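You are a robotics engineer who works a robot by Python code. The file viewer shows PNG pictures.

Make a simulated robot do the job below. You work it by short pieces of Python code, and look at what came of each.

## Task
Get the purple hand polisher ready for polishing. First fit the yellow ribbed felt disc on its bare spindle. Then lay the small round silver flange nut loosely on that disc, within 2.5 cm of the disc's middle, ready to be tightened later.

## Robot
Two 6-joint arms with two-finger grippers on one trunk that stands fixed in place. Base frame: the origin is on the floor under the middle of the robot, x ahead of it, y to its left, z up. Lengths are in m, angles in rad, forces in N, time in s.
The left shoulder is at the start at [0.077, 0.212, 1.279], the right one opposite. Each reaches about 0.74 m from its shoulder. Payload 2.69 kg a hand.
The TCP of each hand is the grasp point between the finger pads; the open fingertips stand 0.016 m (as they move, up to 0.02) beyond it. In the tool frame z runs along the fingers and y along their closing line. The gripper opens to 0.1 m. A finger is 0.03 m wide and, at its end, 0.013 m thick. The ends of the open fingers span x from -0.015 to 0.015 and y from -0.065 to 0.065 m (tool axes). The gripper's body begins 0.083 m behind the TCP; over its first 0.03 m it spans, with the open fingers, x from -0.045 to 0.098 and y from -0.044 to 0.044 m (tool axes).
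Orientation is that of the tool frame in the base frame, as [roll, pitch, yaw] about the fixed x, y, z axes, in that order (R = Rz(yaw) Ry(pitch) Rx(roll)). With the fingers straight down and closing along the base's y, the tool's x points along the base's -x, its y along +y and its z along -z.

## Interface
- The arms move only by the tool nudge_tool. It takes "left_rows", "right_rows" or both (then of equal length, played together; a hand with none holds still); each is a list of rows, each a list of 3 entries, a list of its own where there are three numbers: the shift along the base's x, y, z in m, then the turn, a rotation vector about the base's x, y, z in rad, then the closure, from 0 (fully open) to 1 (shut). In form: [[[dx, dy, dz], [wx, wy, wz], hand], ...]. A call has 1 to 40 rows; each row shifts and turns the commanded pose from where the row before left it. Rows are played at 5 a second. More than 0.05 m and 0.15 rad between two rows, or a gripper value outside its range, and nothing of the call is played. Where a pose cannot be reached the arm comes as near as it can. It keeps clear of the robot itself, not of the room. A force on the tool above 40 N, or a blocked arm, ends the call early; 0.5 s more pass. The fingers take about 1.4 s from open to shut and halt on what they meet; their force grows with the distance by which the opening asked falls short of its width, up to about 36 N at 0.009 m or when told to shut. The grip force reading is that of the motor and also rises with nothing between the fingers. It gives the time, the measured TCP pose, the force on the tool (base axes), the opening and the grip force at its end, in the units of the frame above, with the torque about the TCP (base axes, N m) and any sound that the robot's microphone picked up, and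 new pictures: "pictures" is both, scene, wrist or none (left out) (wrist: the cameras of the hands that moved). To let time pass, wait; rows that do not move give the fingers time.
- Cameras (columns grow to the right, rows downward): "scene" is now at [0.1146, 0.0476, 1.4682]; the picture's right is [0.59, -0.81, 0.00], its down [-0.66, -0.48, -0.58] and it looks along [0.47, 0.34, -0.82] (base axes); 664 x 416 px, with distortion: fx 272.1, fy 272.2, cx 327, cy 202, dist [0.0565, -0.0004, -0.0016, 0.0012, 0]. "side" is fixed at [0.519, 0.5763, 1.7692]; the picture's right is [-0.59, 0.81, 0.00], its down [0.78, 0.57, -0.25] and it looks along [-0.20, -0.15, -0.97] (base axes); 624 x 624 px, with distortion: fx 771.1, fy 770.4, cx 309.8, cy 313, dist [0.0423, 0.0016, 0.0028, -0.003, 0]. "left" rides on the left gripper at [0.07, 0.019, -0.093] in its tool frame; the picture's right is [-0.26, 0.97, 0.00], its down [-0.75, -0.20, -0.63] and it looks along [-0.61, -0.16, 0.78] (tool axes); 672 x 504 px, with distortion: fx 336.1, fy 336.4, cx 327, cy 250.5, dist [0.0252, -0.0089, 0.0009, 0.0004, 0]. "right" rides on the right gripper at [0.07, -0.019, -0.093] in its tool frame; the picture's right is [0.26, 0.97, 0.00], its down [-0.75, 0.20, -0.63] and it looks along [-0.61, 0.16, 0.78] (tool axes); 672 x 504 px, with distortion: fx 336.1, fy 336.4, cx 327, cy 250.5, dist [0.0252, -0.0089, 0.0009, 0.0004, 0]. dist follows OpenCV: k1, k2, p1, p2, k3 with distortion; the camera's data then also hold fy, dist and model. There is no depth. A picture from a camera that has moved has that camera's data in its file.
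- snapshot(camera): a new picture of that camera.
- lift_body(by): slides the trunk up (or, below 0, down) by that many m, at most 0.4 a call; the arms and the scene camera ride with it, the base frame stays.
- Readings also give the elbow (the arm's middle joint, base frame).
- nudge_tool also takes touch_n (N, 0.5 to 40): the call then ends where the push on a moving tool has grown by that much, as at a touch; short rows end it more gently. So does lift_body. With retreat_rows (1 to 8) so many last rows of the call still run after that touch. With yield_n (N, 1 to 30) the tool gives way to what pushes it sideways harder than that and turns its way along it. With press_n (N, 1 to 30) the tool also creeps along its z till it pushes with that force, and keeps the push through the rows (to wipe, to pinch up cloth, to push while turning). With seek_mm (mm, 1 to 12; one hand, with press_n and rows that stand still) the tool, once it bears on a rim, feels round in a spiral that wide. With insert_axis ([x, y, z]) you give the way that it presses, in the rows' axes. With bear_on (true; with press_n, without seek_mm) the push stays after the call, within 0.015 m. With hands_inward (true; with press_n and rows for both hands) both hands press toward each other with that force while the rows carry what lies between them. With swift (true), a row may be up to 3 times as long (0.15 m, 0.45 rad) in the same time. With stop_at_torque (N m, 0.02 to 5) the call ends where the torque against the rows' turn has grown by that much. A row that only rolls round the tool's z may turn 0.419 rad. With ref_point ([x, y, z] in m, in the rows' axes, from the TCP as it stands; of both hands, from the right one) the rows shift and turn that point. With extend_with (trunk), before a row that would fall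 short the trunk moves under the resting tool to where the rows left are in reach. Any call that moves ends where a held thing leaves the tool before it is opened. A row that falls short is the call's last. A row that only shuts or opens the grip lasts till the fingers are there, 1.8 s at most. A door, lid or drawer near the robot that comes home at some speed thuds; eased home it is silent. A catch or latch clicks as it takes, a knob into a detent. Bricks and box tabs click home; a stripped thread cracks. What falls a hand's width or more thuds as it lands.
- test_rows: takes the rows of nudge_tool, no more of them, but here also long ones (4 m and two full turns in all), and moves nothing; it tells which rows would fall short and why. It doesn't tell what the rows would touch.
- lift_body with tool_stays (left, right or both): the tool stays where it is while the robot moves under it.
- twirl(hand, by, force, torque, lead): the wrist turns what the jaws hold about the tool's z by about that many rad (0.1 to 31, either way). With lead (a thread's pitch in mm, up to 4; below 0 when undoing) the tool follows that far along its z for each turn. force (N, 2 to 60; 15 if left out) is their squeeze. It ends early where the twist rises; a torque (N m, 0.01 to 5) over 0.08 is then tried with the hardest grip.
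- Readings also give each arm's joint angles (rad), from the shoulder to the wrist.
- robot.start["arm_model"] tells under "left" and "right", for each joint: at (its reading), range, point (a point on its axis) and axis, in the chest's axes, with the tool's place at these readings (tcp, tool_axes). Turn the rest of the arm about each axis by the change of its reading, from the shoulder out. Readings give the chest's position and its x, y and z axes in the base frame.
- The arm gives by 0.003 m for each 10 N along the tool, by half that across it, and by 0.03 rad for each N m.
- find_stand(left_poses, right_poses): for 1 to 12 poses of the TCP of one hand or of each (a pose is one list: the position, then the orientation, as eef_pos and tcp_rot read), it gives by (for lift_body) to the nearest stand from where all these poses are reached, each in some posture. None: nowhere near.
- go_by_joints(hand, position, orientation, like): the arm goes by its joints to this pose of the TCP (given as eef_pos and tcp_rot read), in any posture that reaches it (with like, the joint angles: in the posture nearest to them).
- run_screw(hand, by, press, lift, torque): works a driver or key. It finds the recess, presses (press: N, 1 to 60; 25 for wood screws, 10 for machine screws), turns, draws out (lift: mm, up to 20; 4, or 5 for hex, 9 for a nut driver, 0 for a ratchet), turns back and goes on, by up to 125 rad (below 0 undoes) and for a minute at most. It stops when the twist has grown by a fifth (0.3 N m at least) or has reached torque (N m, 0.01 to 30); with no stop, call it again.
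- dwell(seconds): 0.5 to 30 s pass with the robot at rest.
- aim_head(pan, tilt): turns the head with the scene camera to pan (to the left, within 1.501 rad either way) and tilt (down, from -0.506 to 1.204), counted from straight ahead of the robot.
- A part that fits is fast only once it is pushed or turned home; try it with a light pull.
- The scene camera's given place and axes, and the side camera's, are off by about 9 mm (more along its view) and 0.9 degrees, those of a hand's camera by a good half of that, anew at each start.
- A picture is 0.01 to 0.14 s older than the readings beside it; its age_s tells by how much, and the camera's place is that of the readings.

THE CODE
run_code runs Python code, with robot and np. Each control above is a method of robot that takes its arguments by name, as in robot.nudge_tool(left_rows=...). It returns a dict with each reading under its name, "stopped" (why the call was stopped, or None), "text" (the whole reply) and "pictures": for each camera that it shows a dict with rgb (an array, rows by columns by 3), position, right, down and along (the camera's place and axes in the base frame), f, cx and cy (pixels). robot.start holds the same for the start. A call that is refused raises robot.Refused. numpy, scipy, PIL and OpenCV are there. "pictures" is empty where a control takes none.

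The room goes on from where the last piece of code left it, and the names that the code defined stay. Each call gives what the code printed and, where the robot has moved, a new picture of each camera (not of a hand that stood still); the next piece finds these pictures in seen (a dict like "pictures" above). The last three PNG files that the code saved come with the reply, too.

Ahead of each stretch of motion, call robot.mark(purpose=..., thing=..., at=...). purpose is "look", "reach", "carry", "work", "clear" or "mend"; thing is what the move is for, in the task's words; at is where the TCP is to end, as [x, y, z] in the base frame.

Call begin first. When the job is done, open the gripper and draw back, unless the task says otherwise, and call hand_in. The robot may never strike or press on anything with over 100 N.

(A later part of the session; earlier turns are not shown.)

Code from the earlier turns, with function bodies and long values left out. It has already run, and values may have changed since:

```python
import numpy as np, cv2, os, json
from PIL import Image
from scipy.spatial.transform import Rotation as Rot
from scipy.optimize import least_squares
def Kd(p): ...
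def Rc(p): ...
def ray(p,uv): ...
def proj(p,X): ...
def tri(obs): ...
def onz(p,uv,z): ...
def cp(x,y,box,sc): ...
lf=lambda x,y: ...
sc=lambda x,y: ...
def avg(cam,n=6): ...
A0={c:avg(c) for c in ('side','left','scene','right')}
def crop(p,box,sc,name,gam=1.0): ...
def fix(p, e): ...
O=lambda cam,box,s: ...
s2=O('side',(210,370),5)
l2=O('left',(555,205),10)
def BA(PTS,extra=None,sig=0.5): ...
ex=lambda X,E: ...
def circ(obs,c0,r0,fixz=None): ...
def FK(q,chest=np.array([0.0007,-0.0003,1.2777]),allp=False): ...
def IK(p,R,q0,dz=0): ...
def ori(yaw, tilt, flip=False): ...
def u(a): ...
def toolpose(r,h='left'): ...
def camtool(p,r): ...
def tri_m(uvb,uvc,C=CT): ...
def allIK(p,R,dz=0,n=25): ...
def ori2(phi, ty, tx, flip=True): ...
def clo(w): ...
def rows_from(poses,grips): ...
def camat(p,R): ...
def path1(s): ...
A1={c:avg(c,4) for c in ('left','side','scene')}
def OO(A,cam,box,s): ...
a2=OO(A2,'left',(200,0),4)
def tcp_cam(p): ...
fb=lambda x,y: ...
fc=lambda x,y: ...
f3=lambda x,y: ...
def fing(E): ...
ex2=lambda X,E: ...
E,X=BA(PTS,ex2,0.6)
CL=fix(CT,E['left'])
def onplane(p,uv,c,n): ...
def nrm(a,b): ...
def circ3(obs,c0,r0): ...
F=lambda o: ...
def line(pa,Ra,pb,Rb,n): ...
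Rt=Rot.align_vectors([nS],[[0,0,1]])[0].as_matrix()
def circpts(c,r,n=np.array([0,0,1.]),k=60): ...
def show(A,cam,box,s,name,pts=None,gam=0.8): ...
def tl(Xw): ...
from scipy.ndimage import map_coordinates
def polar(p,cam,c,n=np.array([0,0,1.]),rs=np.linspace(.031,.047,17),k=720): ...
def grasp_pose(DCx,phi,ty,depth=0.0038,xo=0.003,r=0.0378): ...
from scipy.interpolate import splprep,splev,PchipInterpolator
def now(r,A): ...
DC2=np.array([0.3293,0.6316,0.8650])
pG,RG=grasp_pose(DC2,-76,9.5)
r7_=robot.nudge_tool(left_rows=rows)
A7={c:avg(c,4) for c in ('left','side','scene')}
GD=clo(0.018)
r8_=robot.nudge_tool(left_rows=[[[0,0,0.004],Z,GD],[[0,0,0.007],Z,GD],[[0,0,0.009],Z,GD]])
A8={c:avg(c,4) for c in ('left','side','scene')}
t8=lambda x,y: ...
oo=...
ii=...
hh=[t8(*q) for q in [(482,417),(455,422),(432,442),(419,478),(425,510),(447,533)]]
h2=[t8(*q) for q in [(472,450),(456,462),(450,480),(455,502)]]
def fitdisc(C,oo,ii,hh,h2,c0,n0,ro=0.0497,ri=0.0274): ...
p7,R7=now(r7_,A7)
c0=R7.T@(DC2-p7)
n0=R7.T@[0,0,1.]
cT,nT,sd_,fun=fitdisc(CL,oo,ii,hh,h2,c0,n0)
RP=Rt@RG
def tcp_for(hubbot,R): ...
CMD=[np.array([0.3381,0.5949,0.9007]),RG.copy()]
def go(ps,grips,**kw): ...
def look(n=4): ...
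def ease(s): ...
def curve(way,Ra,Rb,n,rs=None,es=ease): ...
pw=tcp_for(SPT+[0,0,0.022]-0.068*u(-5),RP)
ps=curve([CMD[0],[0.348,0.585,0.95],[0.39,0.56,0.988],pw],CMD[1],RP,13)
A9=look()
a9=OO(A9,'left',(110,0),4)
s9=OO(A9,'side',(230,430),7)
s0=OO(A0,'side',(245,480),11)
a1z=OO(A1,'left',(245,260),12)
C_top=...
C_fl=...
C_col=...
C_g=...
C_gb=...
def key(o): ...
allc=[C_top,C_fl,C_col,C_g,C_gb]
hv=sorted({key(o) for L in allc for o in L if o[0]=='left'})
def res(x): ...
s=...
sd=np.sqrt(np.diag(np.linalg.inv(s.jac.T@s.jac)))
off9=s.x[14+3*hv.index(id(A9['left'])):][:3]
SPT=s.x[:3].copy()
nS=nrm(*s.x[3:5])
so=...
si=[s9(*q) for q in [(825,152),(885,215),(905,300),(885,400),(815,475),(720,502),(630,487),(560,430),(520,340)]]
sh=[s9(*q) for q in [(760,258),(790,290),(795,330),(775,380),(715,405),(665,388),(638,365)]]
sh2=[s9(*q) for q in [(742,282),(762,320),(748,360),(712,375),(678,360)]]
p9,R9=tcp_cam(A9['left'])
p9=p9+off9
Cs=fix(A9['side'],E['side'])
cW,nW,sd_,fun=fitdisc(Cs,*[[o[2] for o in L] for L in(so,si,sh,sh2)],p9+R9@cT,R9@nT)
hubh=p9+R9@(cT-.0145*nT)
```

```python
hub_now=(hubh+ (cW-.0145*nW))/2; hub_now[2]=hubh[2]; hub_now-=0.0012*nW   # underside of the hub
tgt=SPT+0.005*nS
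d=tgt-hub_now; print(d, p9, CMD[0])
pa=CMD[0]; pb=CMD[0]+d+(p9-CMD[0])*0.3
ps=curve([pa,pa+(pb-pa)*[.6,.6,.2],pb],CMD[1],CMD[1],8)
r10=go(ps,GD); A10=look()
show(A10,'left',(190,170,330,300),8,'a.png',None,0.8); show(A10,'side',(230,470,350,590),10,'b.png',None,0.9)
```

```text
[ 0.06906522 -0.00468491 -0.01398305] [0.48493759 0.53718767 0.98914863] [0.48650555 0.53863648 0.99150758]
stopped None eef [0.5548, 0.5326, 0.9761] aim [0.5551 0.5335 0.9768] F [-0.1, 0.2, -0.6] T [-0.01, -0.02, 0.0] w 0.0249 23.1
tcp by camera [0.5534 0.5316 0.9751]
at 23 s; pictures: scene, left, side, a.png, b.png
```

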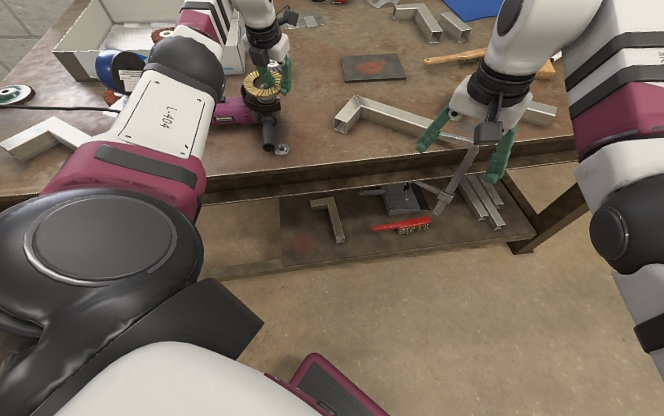

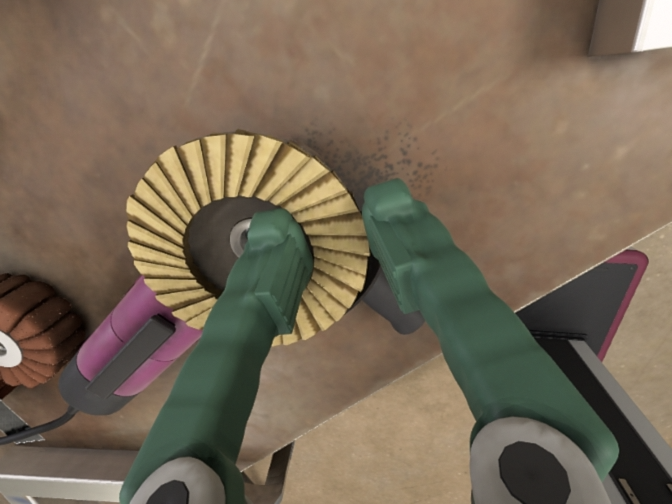

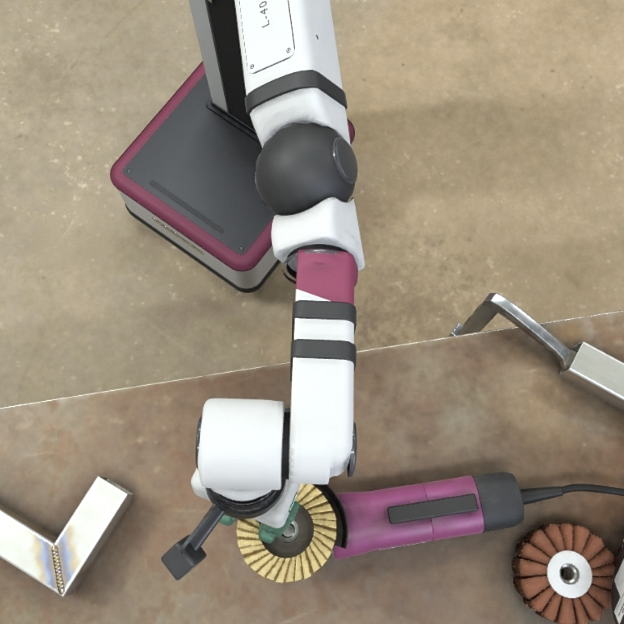

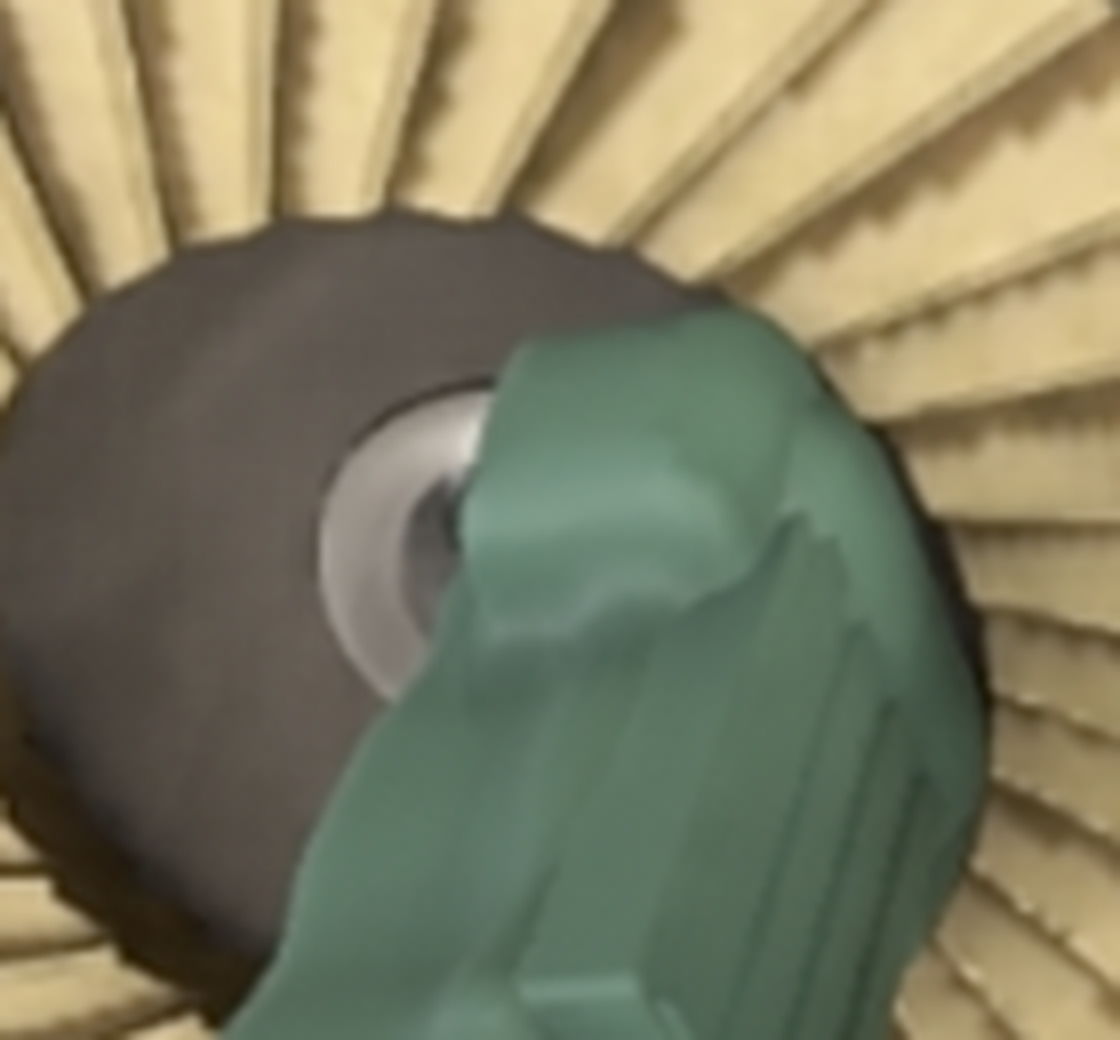

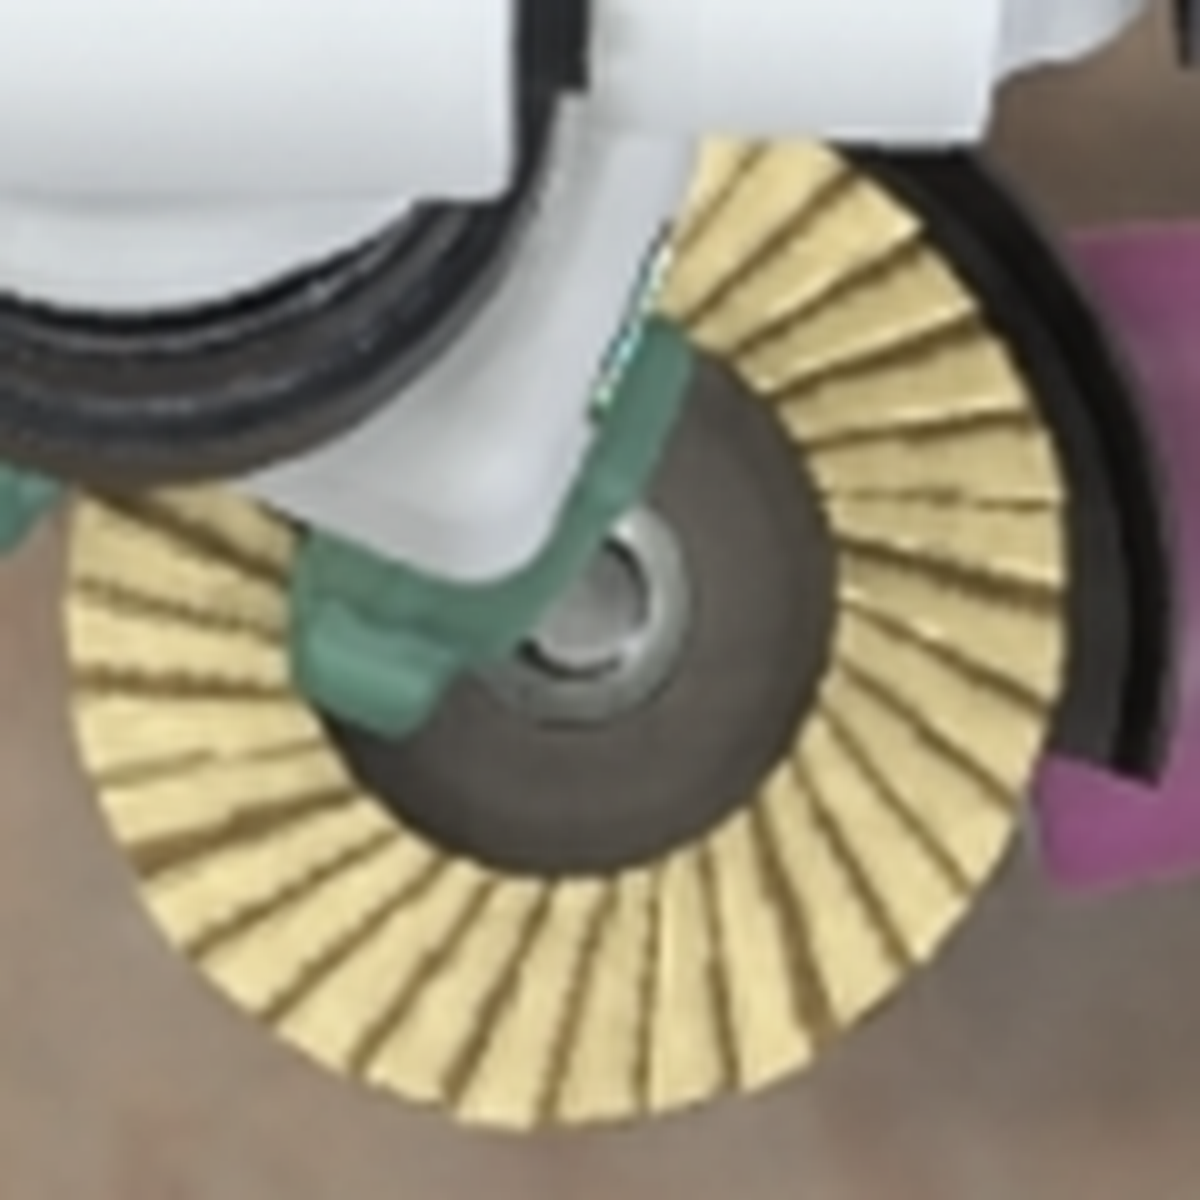

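```python
A10['side']=avg('side',10)
def edgefit(p,c,r,a0,a1,sign,w=1.8,k=40):
    g=p['rgb'].astype(float).mean(2); c=np.array(c,float)
    for it in range(4):
        pts=[]
        for t in np.radians(np.linspace(a0,a1,k)):
            rr=np.linspace(r-w,r+w,41); v=map_coordinates(g,[c[1]+rr*np.sin(t),c[0]+rr*np.cos(t)],order=3); dv=sign*np.gradient(v); i=np.argmax(dv)
            pts.append(c+rr[i]*np.array([np.cos(t),np.sin(t)]))
        pts=np.array(pts); s=least_squares(lambda x:np.linalg.norm(pts-x[:2],axis=1)-x[2],np.r_[c,r],loss='soft_l1',f_scale=.2); c=s.x[:2];r=s.x[2]
    return np.round(s.x,2),round(np.std(s.fun),2)
print('spindle top A0',edgefit(A0['side'],(288,530),6.2,0,360,-1,1.2),'A9',edgefit(A9['side'],(288,530),6.2,0,360,-1,1.2))
print('hub A10',edgefit(A10['side'],(287.2,530.4),11.2,-55,145,-1))
print('inner A10',edgefit(A10['side'],(286,530),27,-60,150,1),'outer',edgefit(A10['side'],(286,532),50,-55,185,-1,2.5))
print('hub A9',edgefit(A9['side'],(331.3,475.6),11.2,-55,145,-1),'inner',edgefit(A9['side'],(331.3,474),27,-55,150,1))
print('hub A0',edgefit(A0['side'],(380.6,430.6),10,0,360,-1),edgefit(A0['side'],(380.6,430.6),10,-55,145,-1),'hole',edgefit(A0['side'],(380.6,430.6),6.4,0,360,1))
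print(proj(Cs,[SPT,SPT+.006*nS]))
crop(A10['side'],(272,514,304,546),32,'a.png'); crop(A0['side'],(272,514,304,546),32,'b.png')
```

```text
spindle top A0 (array([288.06, 530.19,   5.99]), np.float64(0.36)) A9 (array([288.03, 530.18,   5.99]), np.float64(0.36))
hub A10 (array([286.44, 529.6 ,  11.94]), np.float64(0.32))
inner A10 (array([285.39, 528.89,  28.31]), np.float64(0.46)) outer (array([285.55, 530.  ,  51.01]), np.float64(0.9))
hub A9 (array([329.54, 473.56,  11.62]), np.float64(0.67)) inner (array([331.2 , 474.08,  27.48]), np.float64(0.35))
hub A0 (array([380.64, 430.73,   9.87]), np.float64(0.51)) (array([380.81, 430.75,   9.76]), np.float64(0.61)) hole (array([380.53, 430.81,   6.44]), np.float64(0.14))
[[288.07833521 530.30681957]
 [287.67857743 530.07384319]]
at 23 s; pictures: a.png, b.png
```

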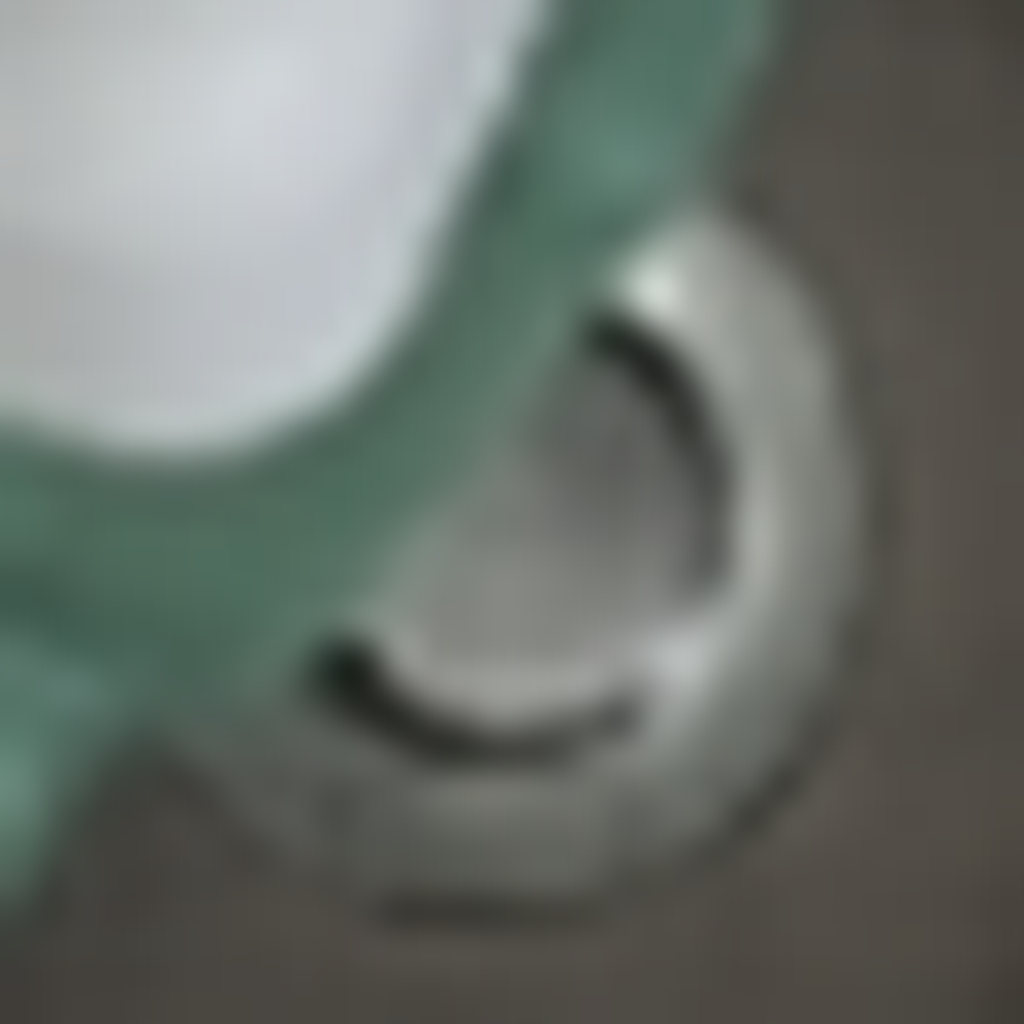

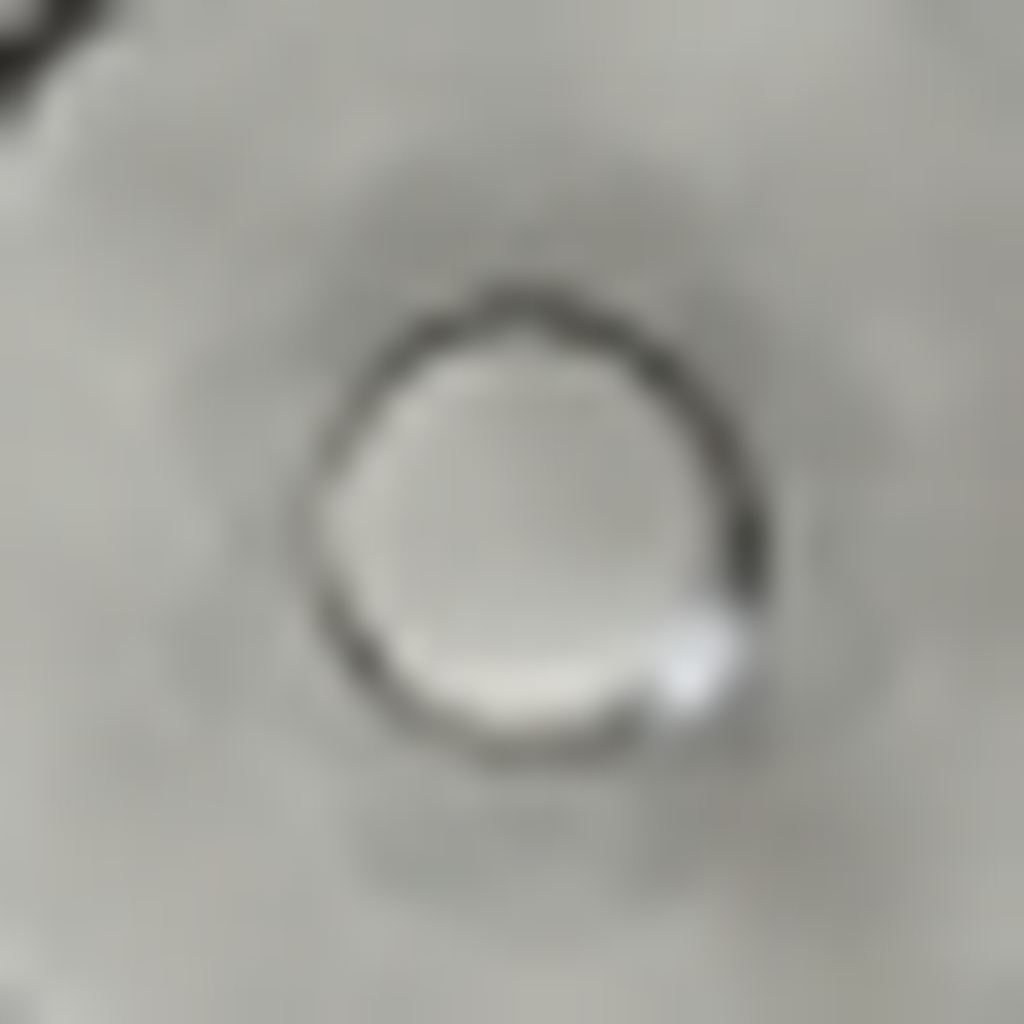

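```python
pa=CMD[0].copy(); pc_=pa+[-0.00055,0.0003,0]
ps=[(pa,CMD[1])]+[(pc_-nS*h,CMD[1]) for h in np.r_[0.0015,0.003,0.0045,0.006,0.008,0.0105,0.013,0.0155,0.0175,0.019,0.0205,0.022,0.023]]
robot.mark(purpose='carry',thing='yellow ribbed felt disc',at=(pc_-nS*0.02).tolist())
r11=go(ps,GD,touch_n=3); A11=look()
show(A11,'left',(110,110,450,370),4,'a.png',None,0.8); show(A11,'side',(230,470,350,590),10,'b.png',None,0.9); show(A11,'scene',(230,60,300,130),14,'c.png')
```

```text
stopped None eef [0.5536, 0.5347, 0.9554] aim [0.5551 0.5355 0.9539] F [1.0, -0.2, 0.8] T [-0.03, 0.06, 0.01] w 0.0249 22.1
heard: snap
tcp by camera [0.5546 0.5343 0.9554]
at 25 s; pictures: scene, left, side, a.png, b.png, c.png
```

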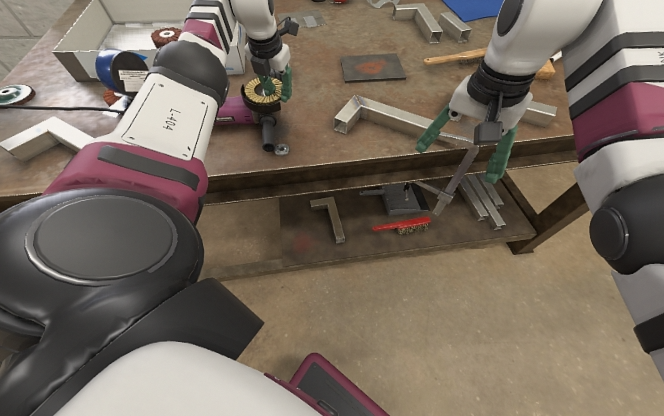

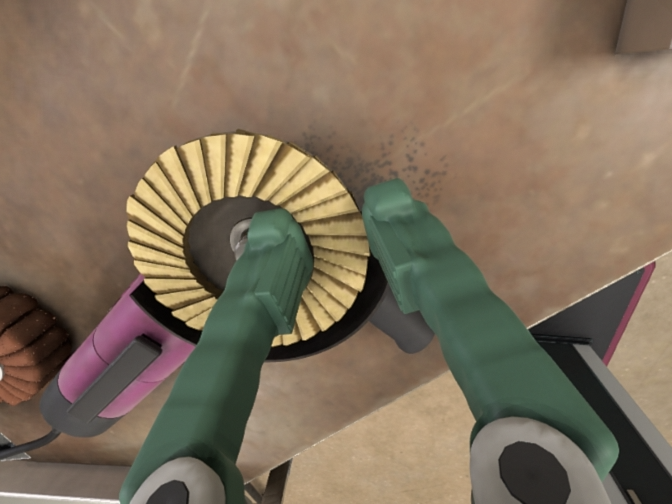

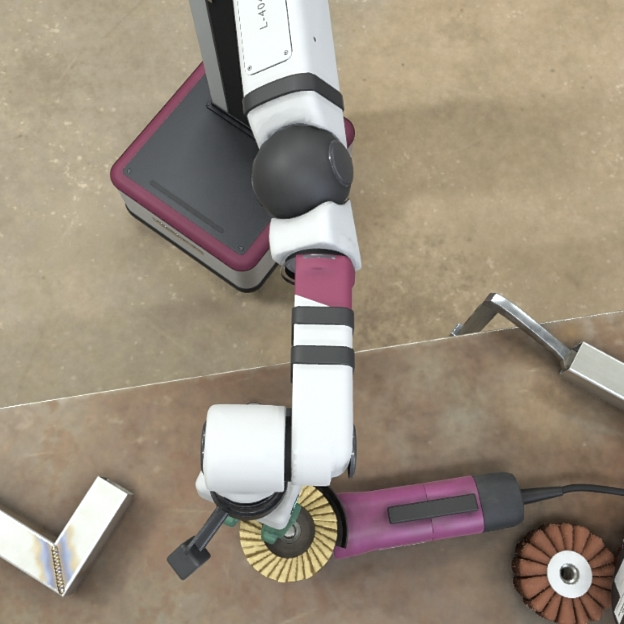

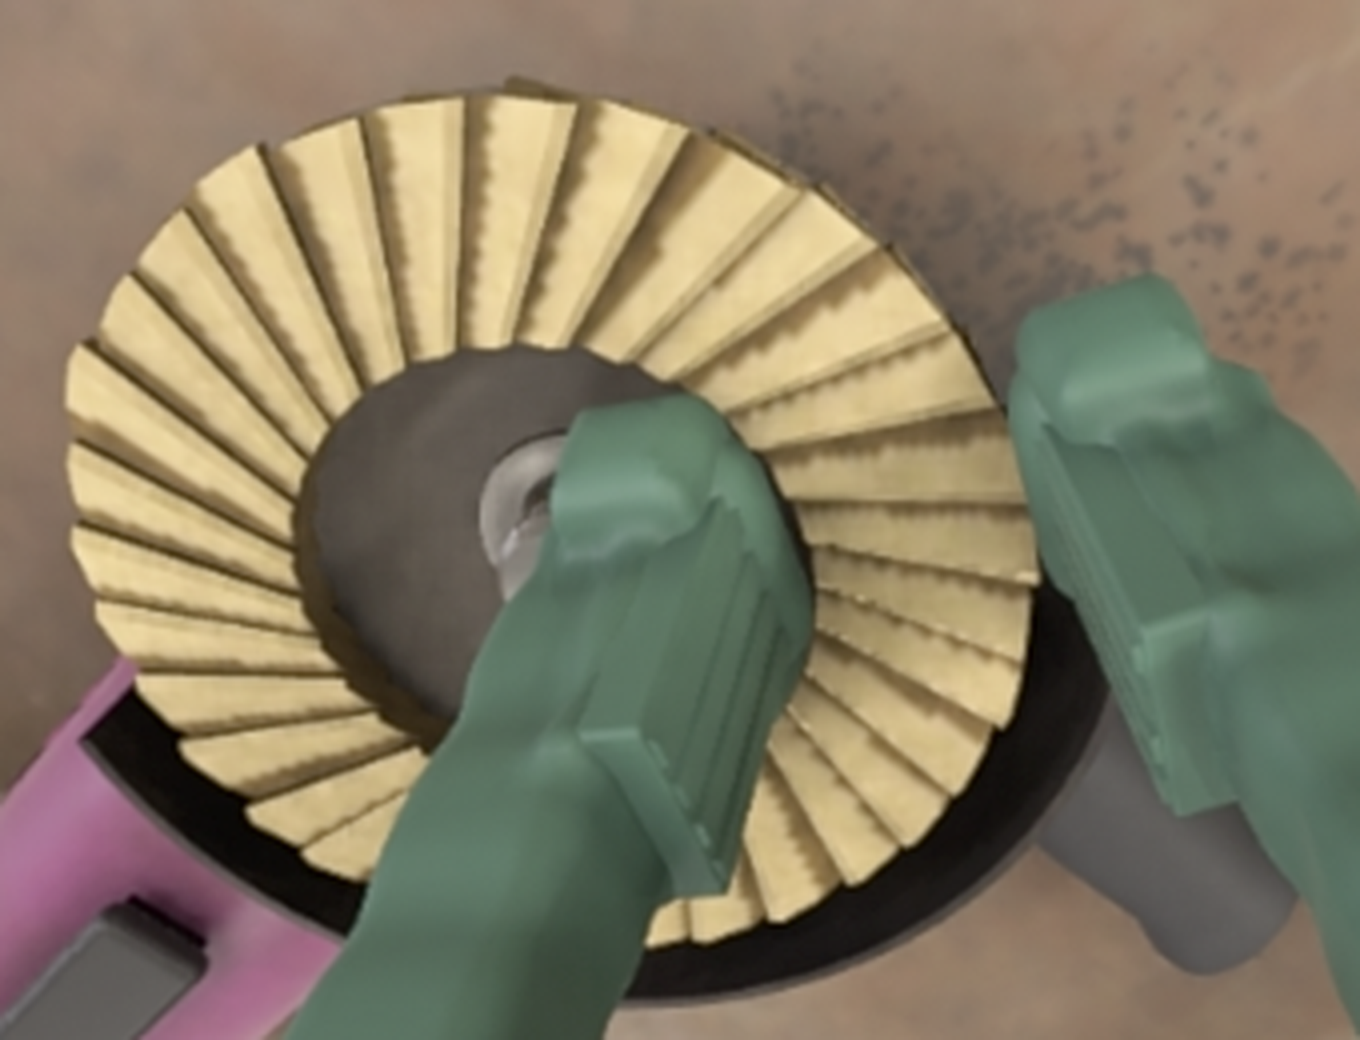

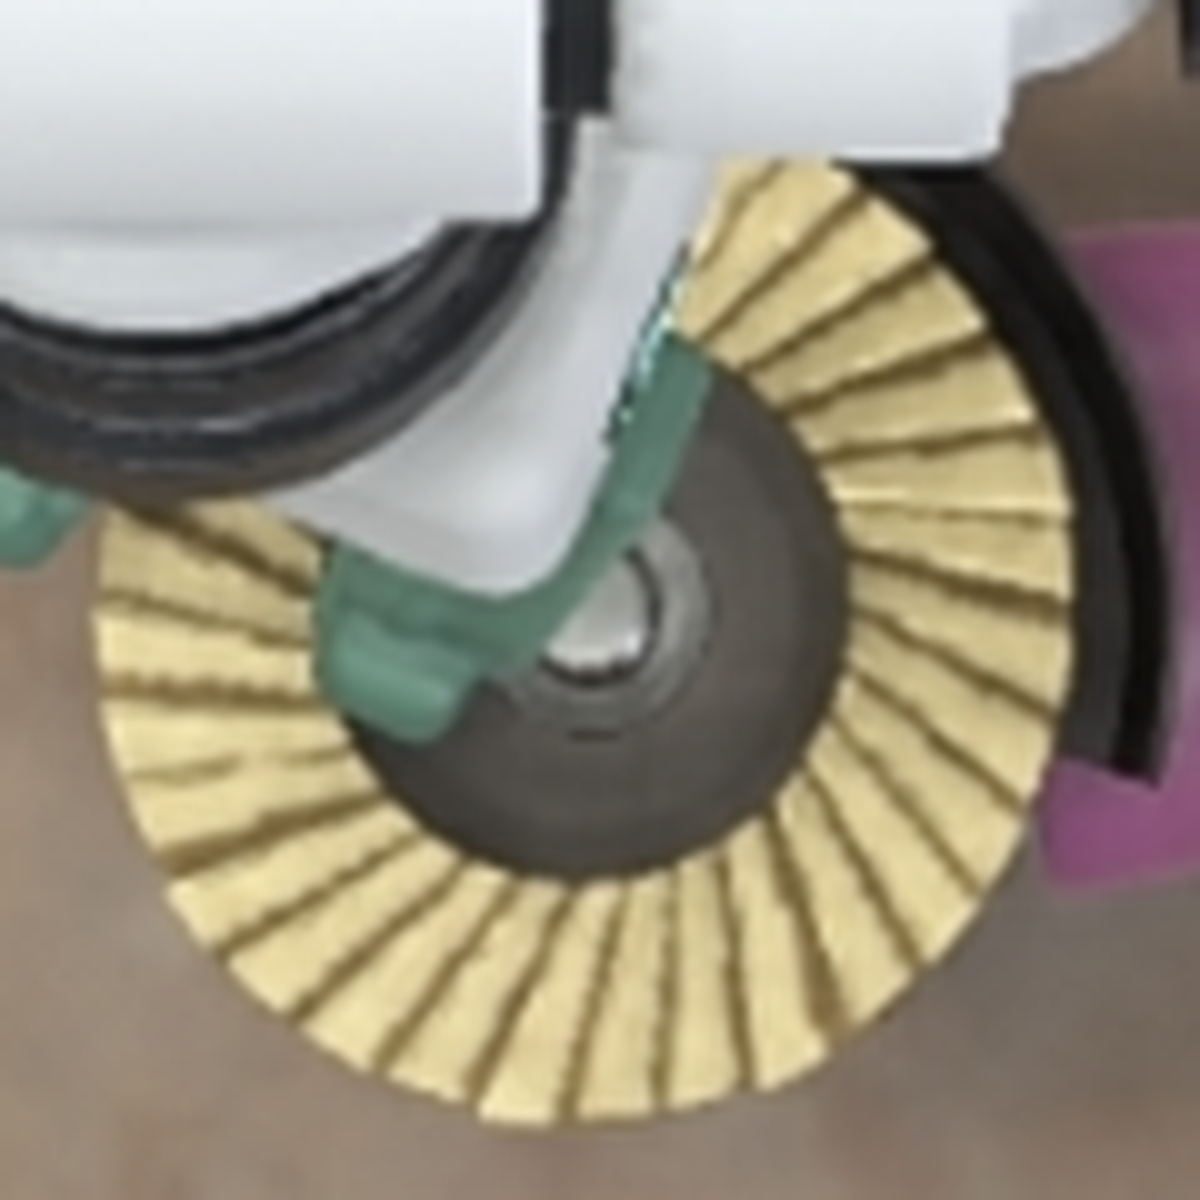

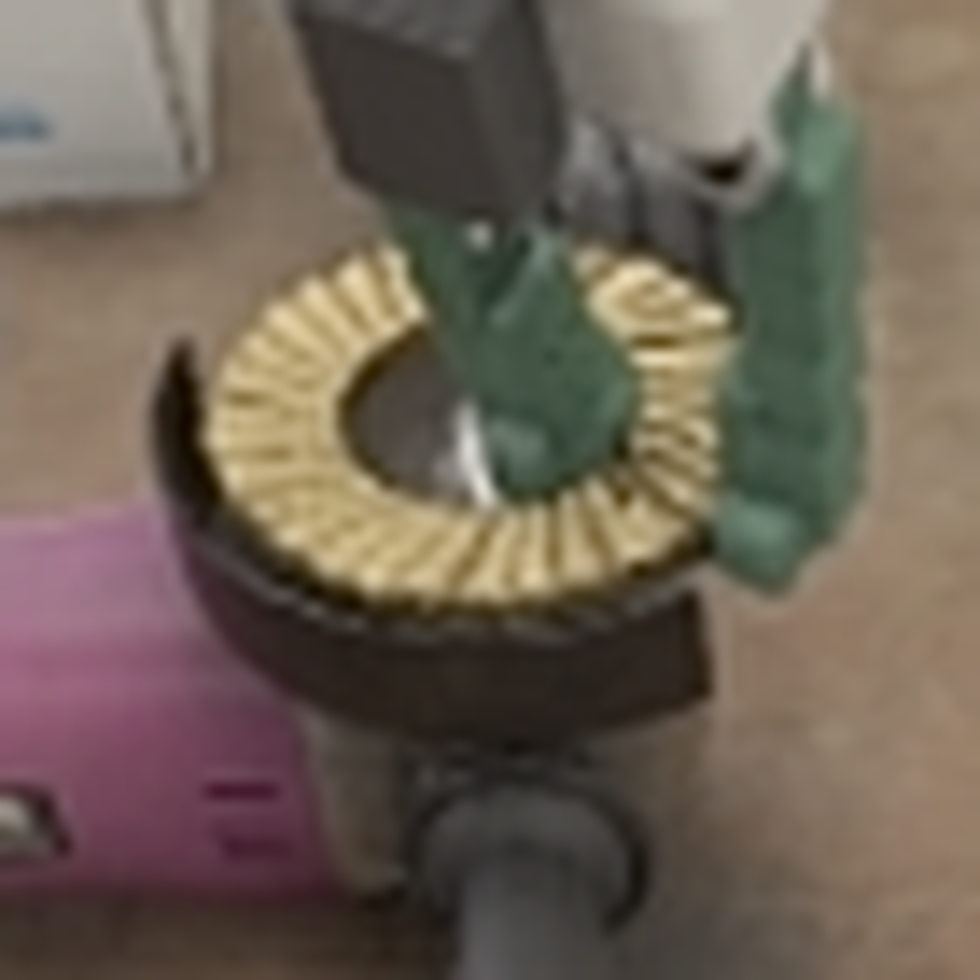

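```python
robot.mark(purpose='work',thing='yellow ribbed felt disc',at=(CMD[0]-nS*0.002).tolist())
ps=[(CMD[0]-nS*h,CMD[1]) for h in (0,0.0007,0.0014,0.0021,0.0021,0.0021)]
r12=go(ps,GD,touch_n=4); A12=look()
d=np.abs(A12['side']['rgb'].astype(int)-A11['side']['rgb']).max(2); Image.fromarray(np.clip(d[440:624,200:560]*5,0,255).astype(np.uint8)).resize((1080,552)).save('a.png')
d=np.abs(A12['left']['rgb'].astype(int)-A11['left']['rgb']).max(2); Image.fromarray(np.clip(d*5,0,255).astype(np.uint8)).save('b.png')
```

```text
stopped stopped in row 5 (left hand): the force on the tool changed by as much as was asked; the commanded pose now lies on the row's line, as far along as the tool got eef [0.5536, 0.5345, 0.9552] aim [0.5551 0.5357 0.9518] F [1.1, -0.9, 0.5] T [-0.03, 0.09, 0.01] w 0.0249 22.6
stopped in row 5 (left hand): the force on the tool changed by as much as was asked; the commanded pose now lies on the row's line, as far along as the tool got
tcp by camera [0.5539 0.5336 0.9548]
at 27 s; pictures: scene, side, a.png, b.png
```

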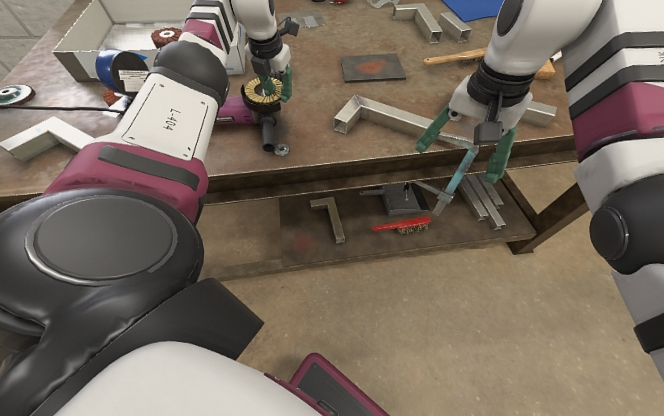

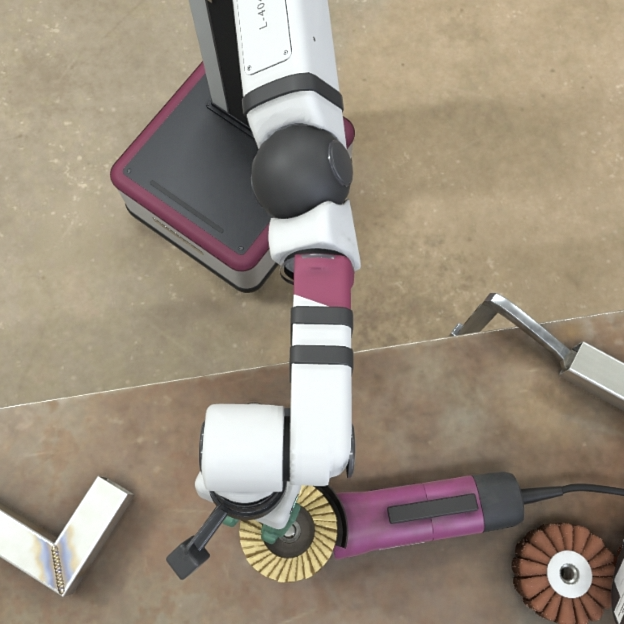

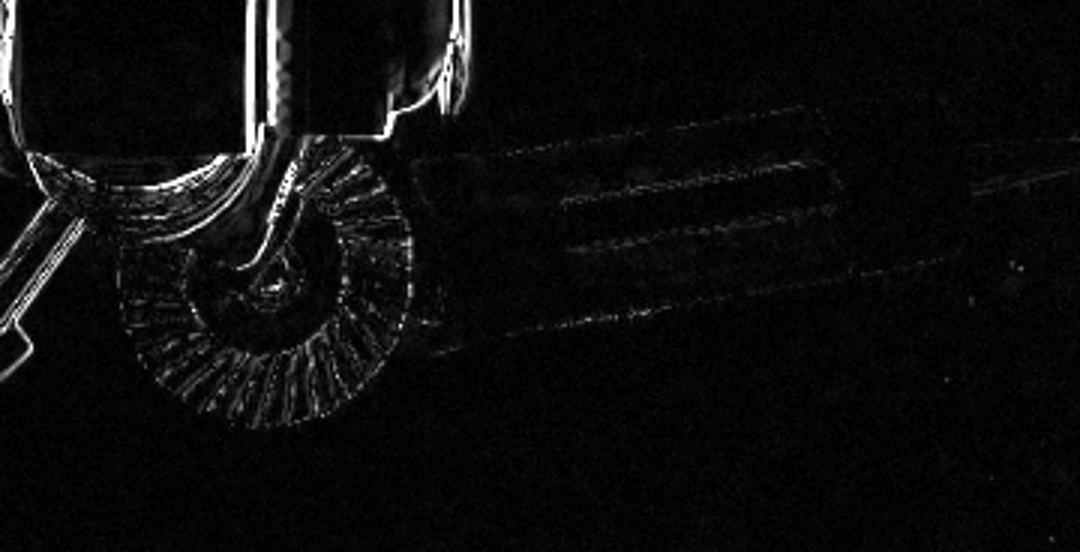

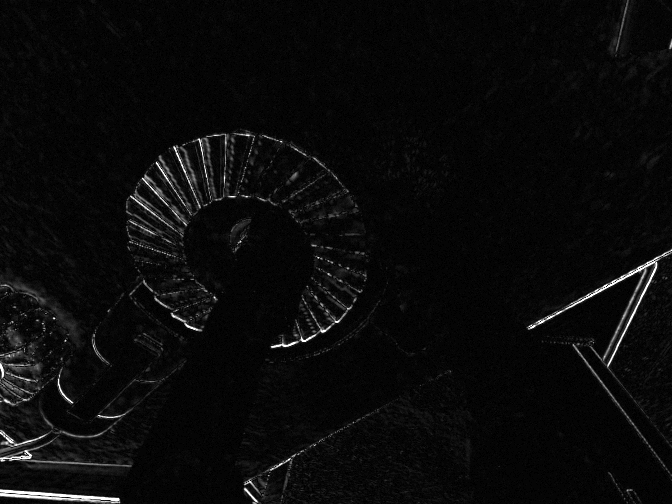

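```python
CMD[0]=np.array([0.5549,0.5353,0.9545])
robot.mark(purpose='work',thing='yellow ribbed felt disc',at=(CMD[0]+nS*0.001).tolist())
ps=[(CMD[0]+nS*h,CMD[1]) for h in (0,0.0008,0.0016,0.0024,0.003,0.003,0.003)]
r13=go(ps,GD,touch_n=4); A13=look()
d=np.abs(A13['left']['rgb'].astype(int)-A12['left']['rgb']).max(2); Image.fromarray(np.clip(d*5,0,255).astype(np.uint8)).save('b.png')
```

```text
stopped None eef [0.5532, 0.5339, 0.9579] aim [0.5548 0.5351 0.9575] F [-0.2, 0.3, -0.1] T [-0.05, -0.01, 0.01] w 0.0249 22.9
heard: pop
tcp by camera [0.554  0.5338 0.9578]
at 28 s; pictures: scene, side, b.png
```

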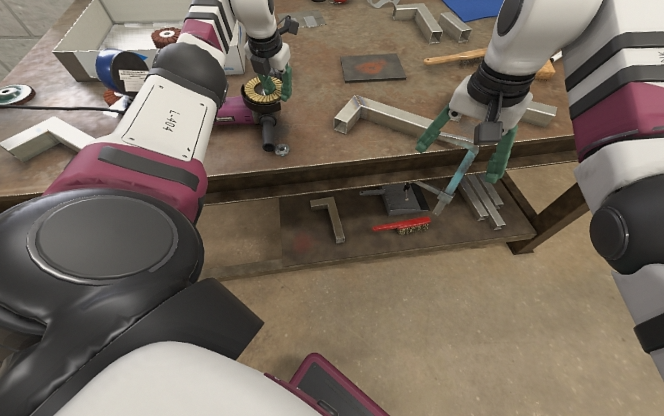

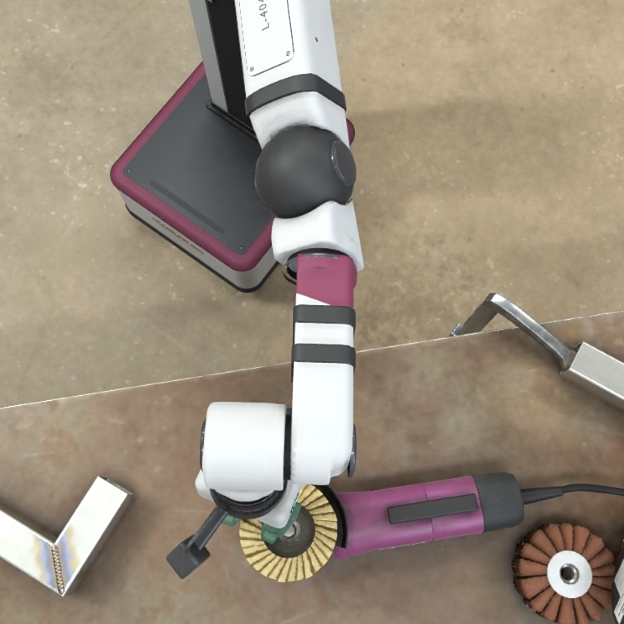

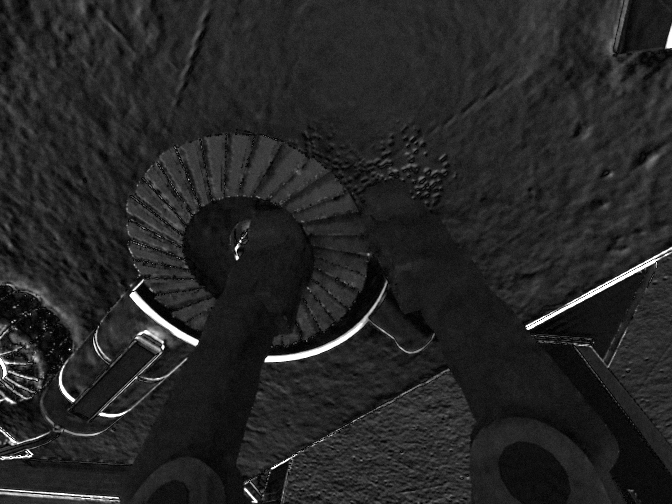

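```python
robot.mark(purpose='mend',thing='yellow ribbed felt disc',at=(CMD[0]-nS*0.004).tolist())
ps=[(CMD[0]-nS*h,CMD[1]) for h in (0,0.0012,0.0024,0.0034,0.0044,0.0052,0.006,0.0066,0.0066,0.0066)]
r14=go(ps,GD,touch_n=6); A14=look()
d=np.abs(A14['left']['rgb'].astype(int)-A12['left']['rgb']).max(2); Image.fromarray(np.clip(d*5,0,255).astype(np.uint8)).save('b.png')
show(A14,'left',(110,110,450,370),4,'a.png',None,0.8)
```

```text
stopped stopped in row 7 (left hand): the force on the tool changed by as much as was asked; the commanded pose now lies on the row's line, as far along as the tool got eef [0.5537, 0.5345, 0.9551] aim [0.555  0.5356 0.9509] F [1.3, 0.7, 0.4] T [0.09, 0.07, 0.03] w 0.0249 22.2
heard: snap
stopped in row 7 (left hand): the force on the tool changed by as much as was asked; the commanded pose now lies on the row's line, as far along as the tool got
tcp by camera [0.5554 0.5327 0.9549]
at 30 s; pictures: scene, side, b.png, a.png
```

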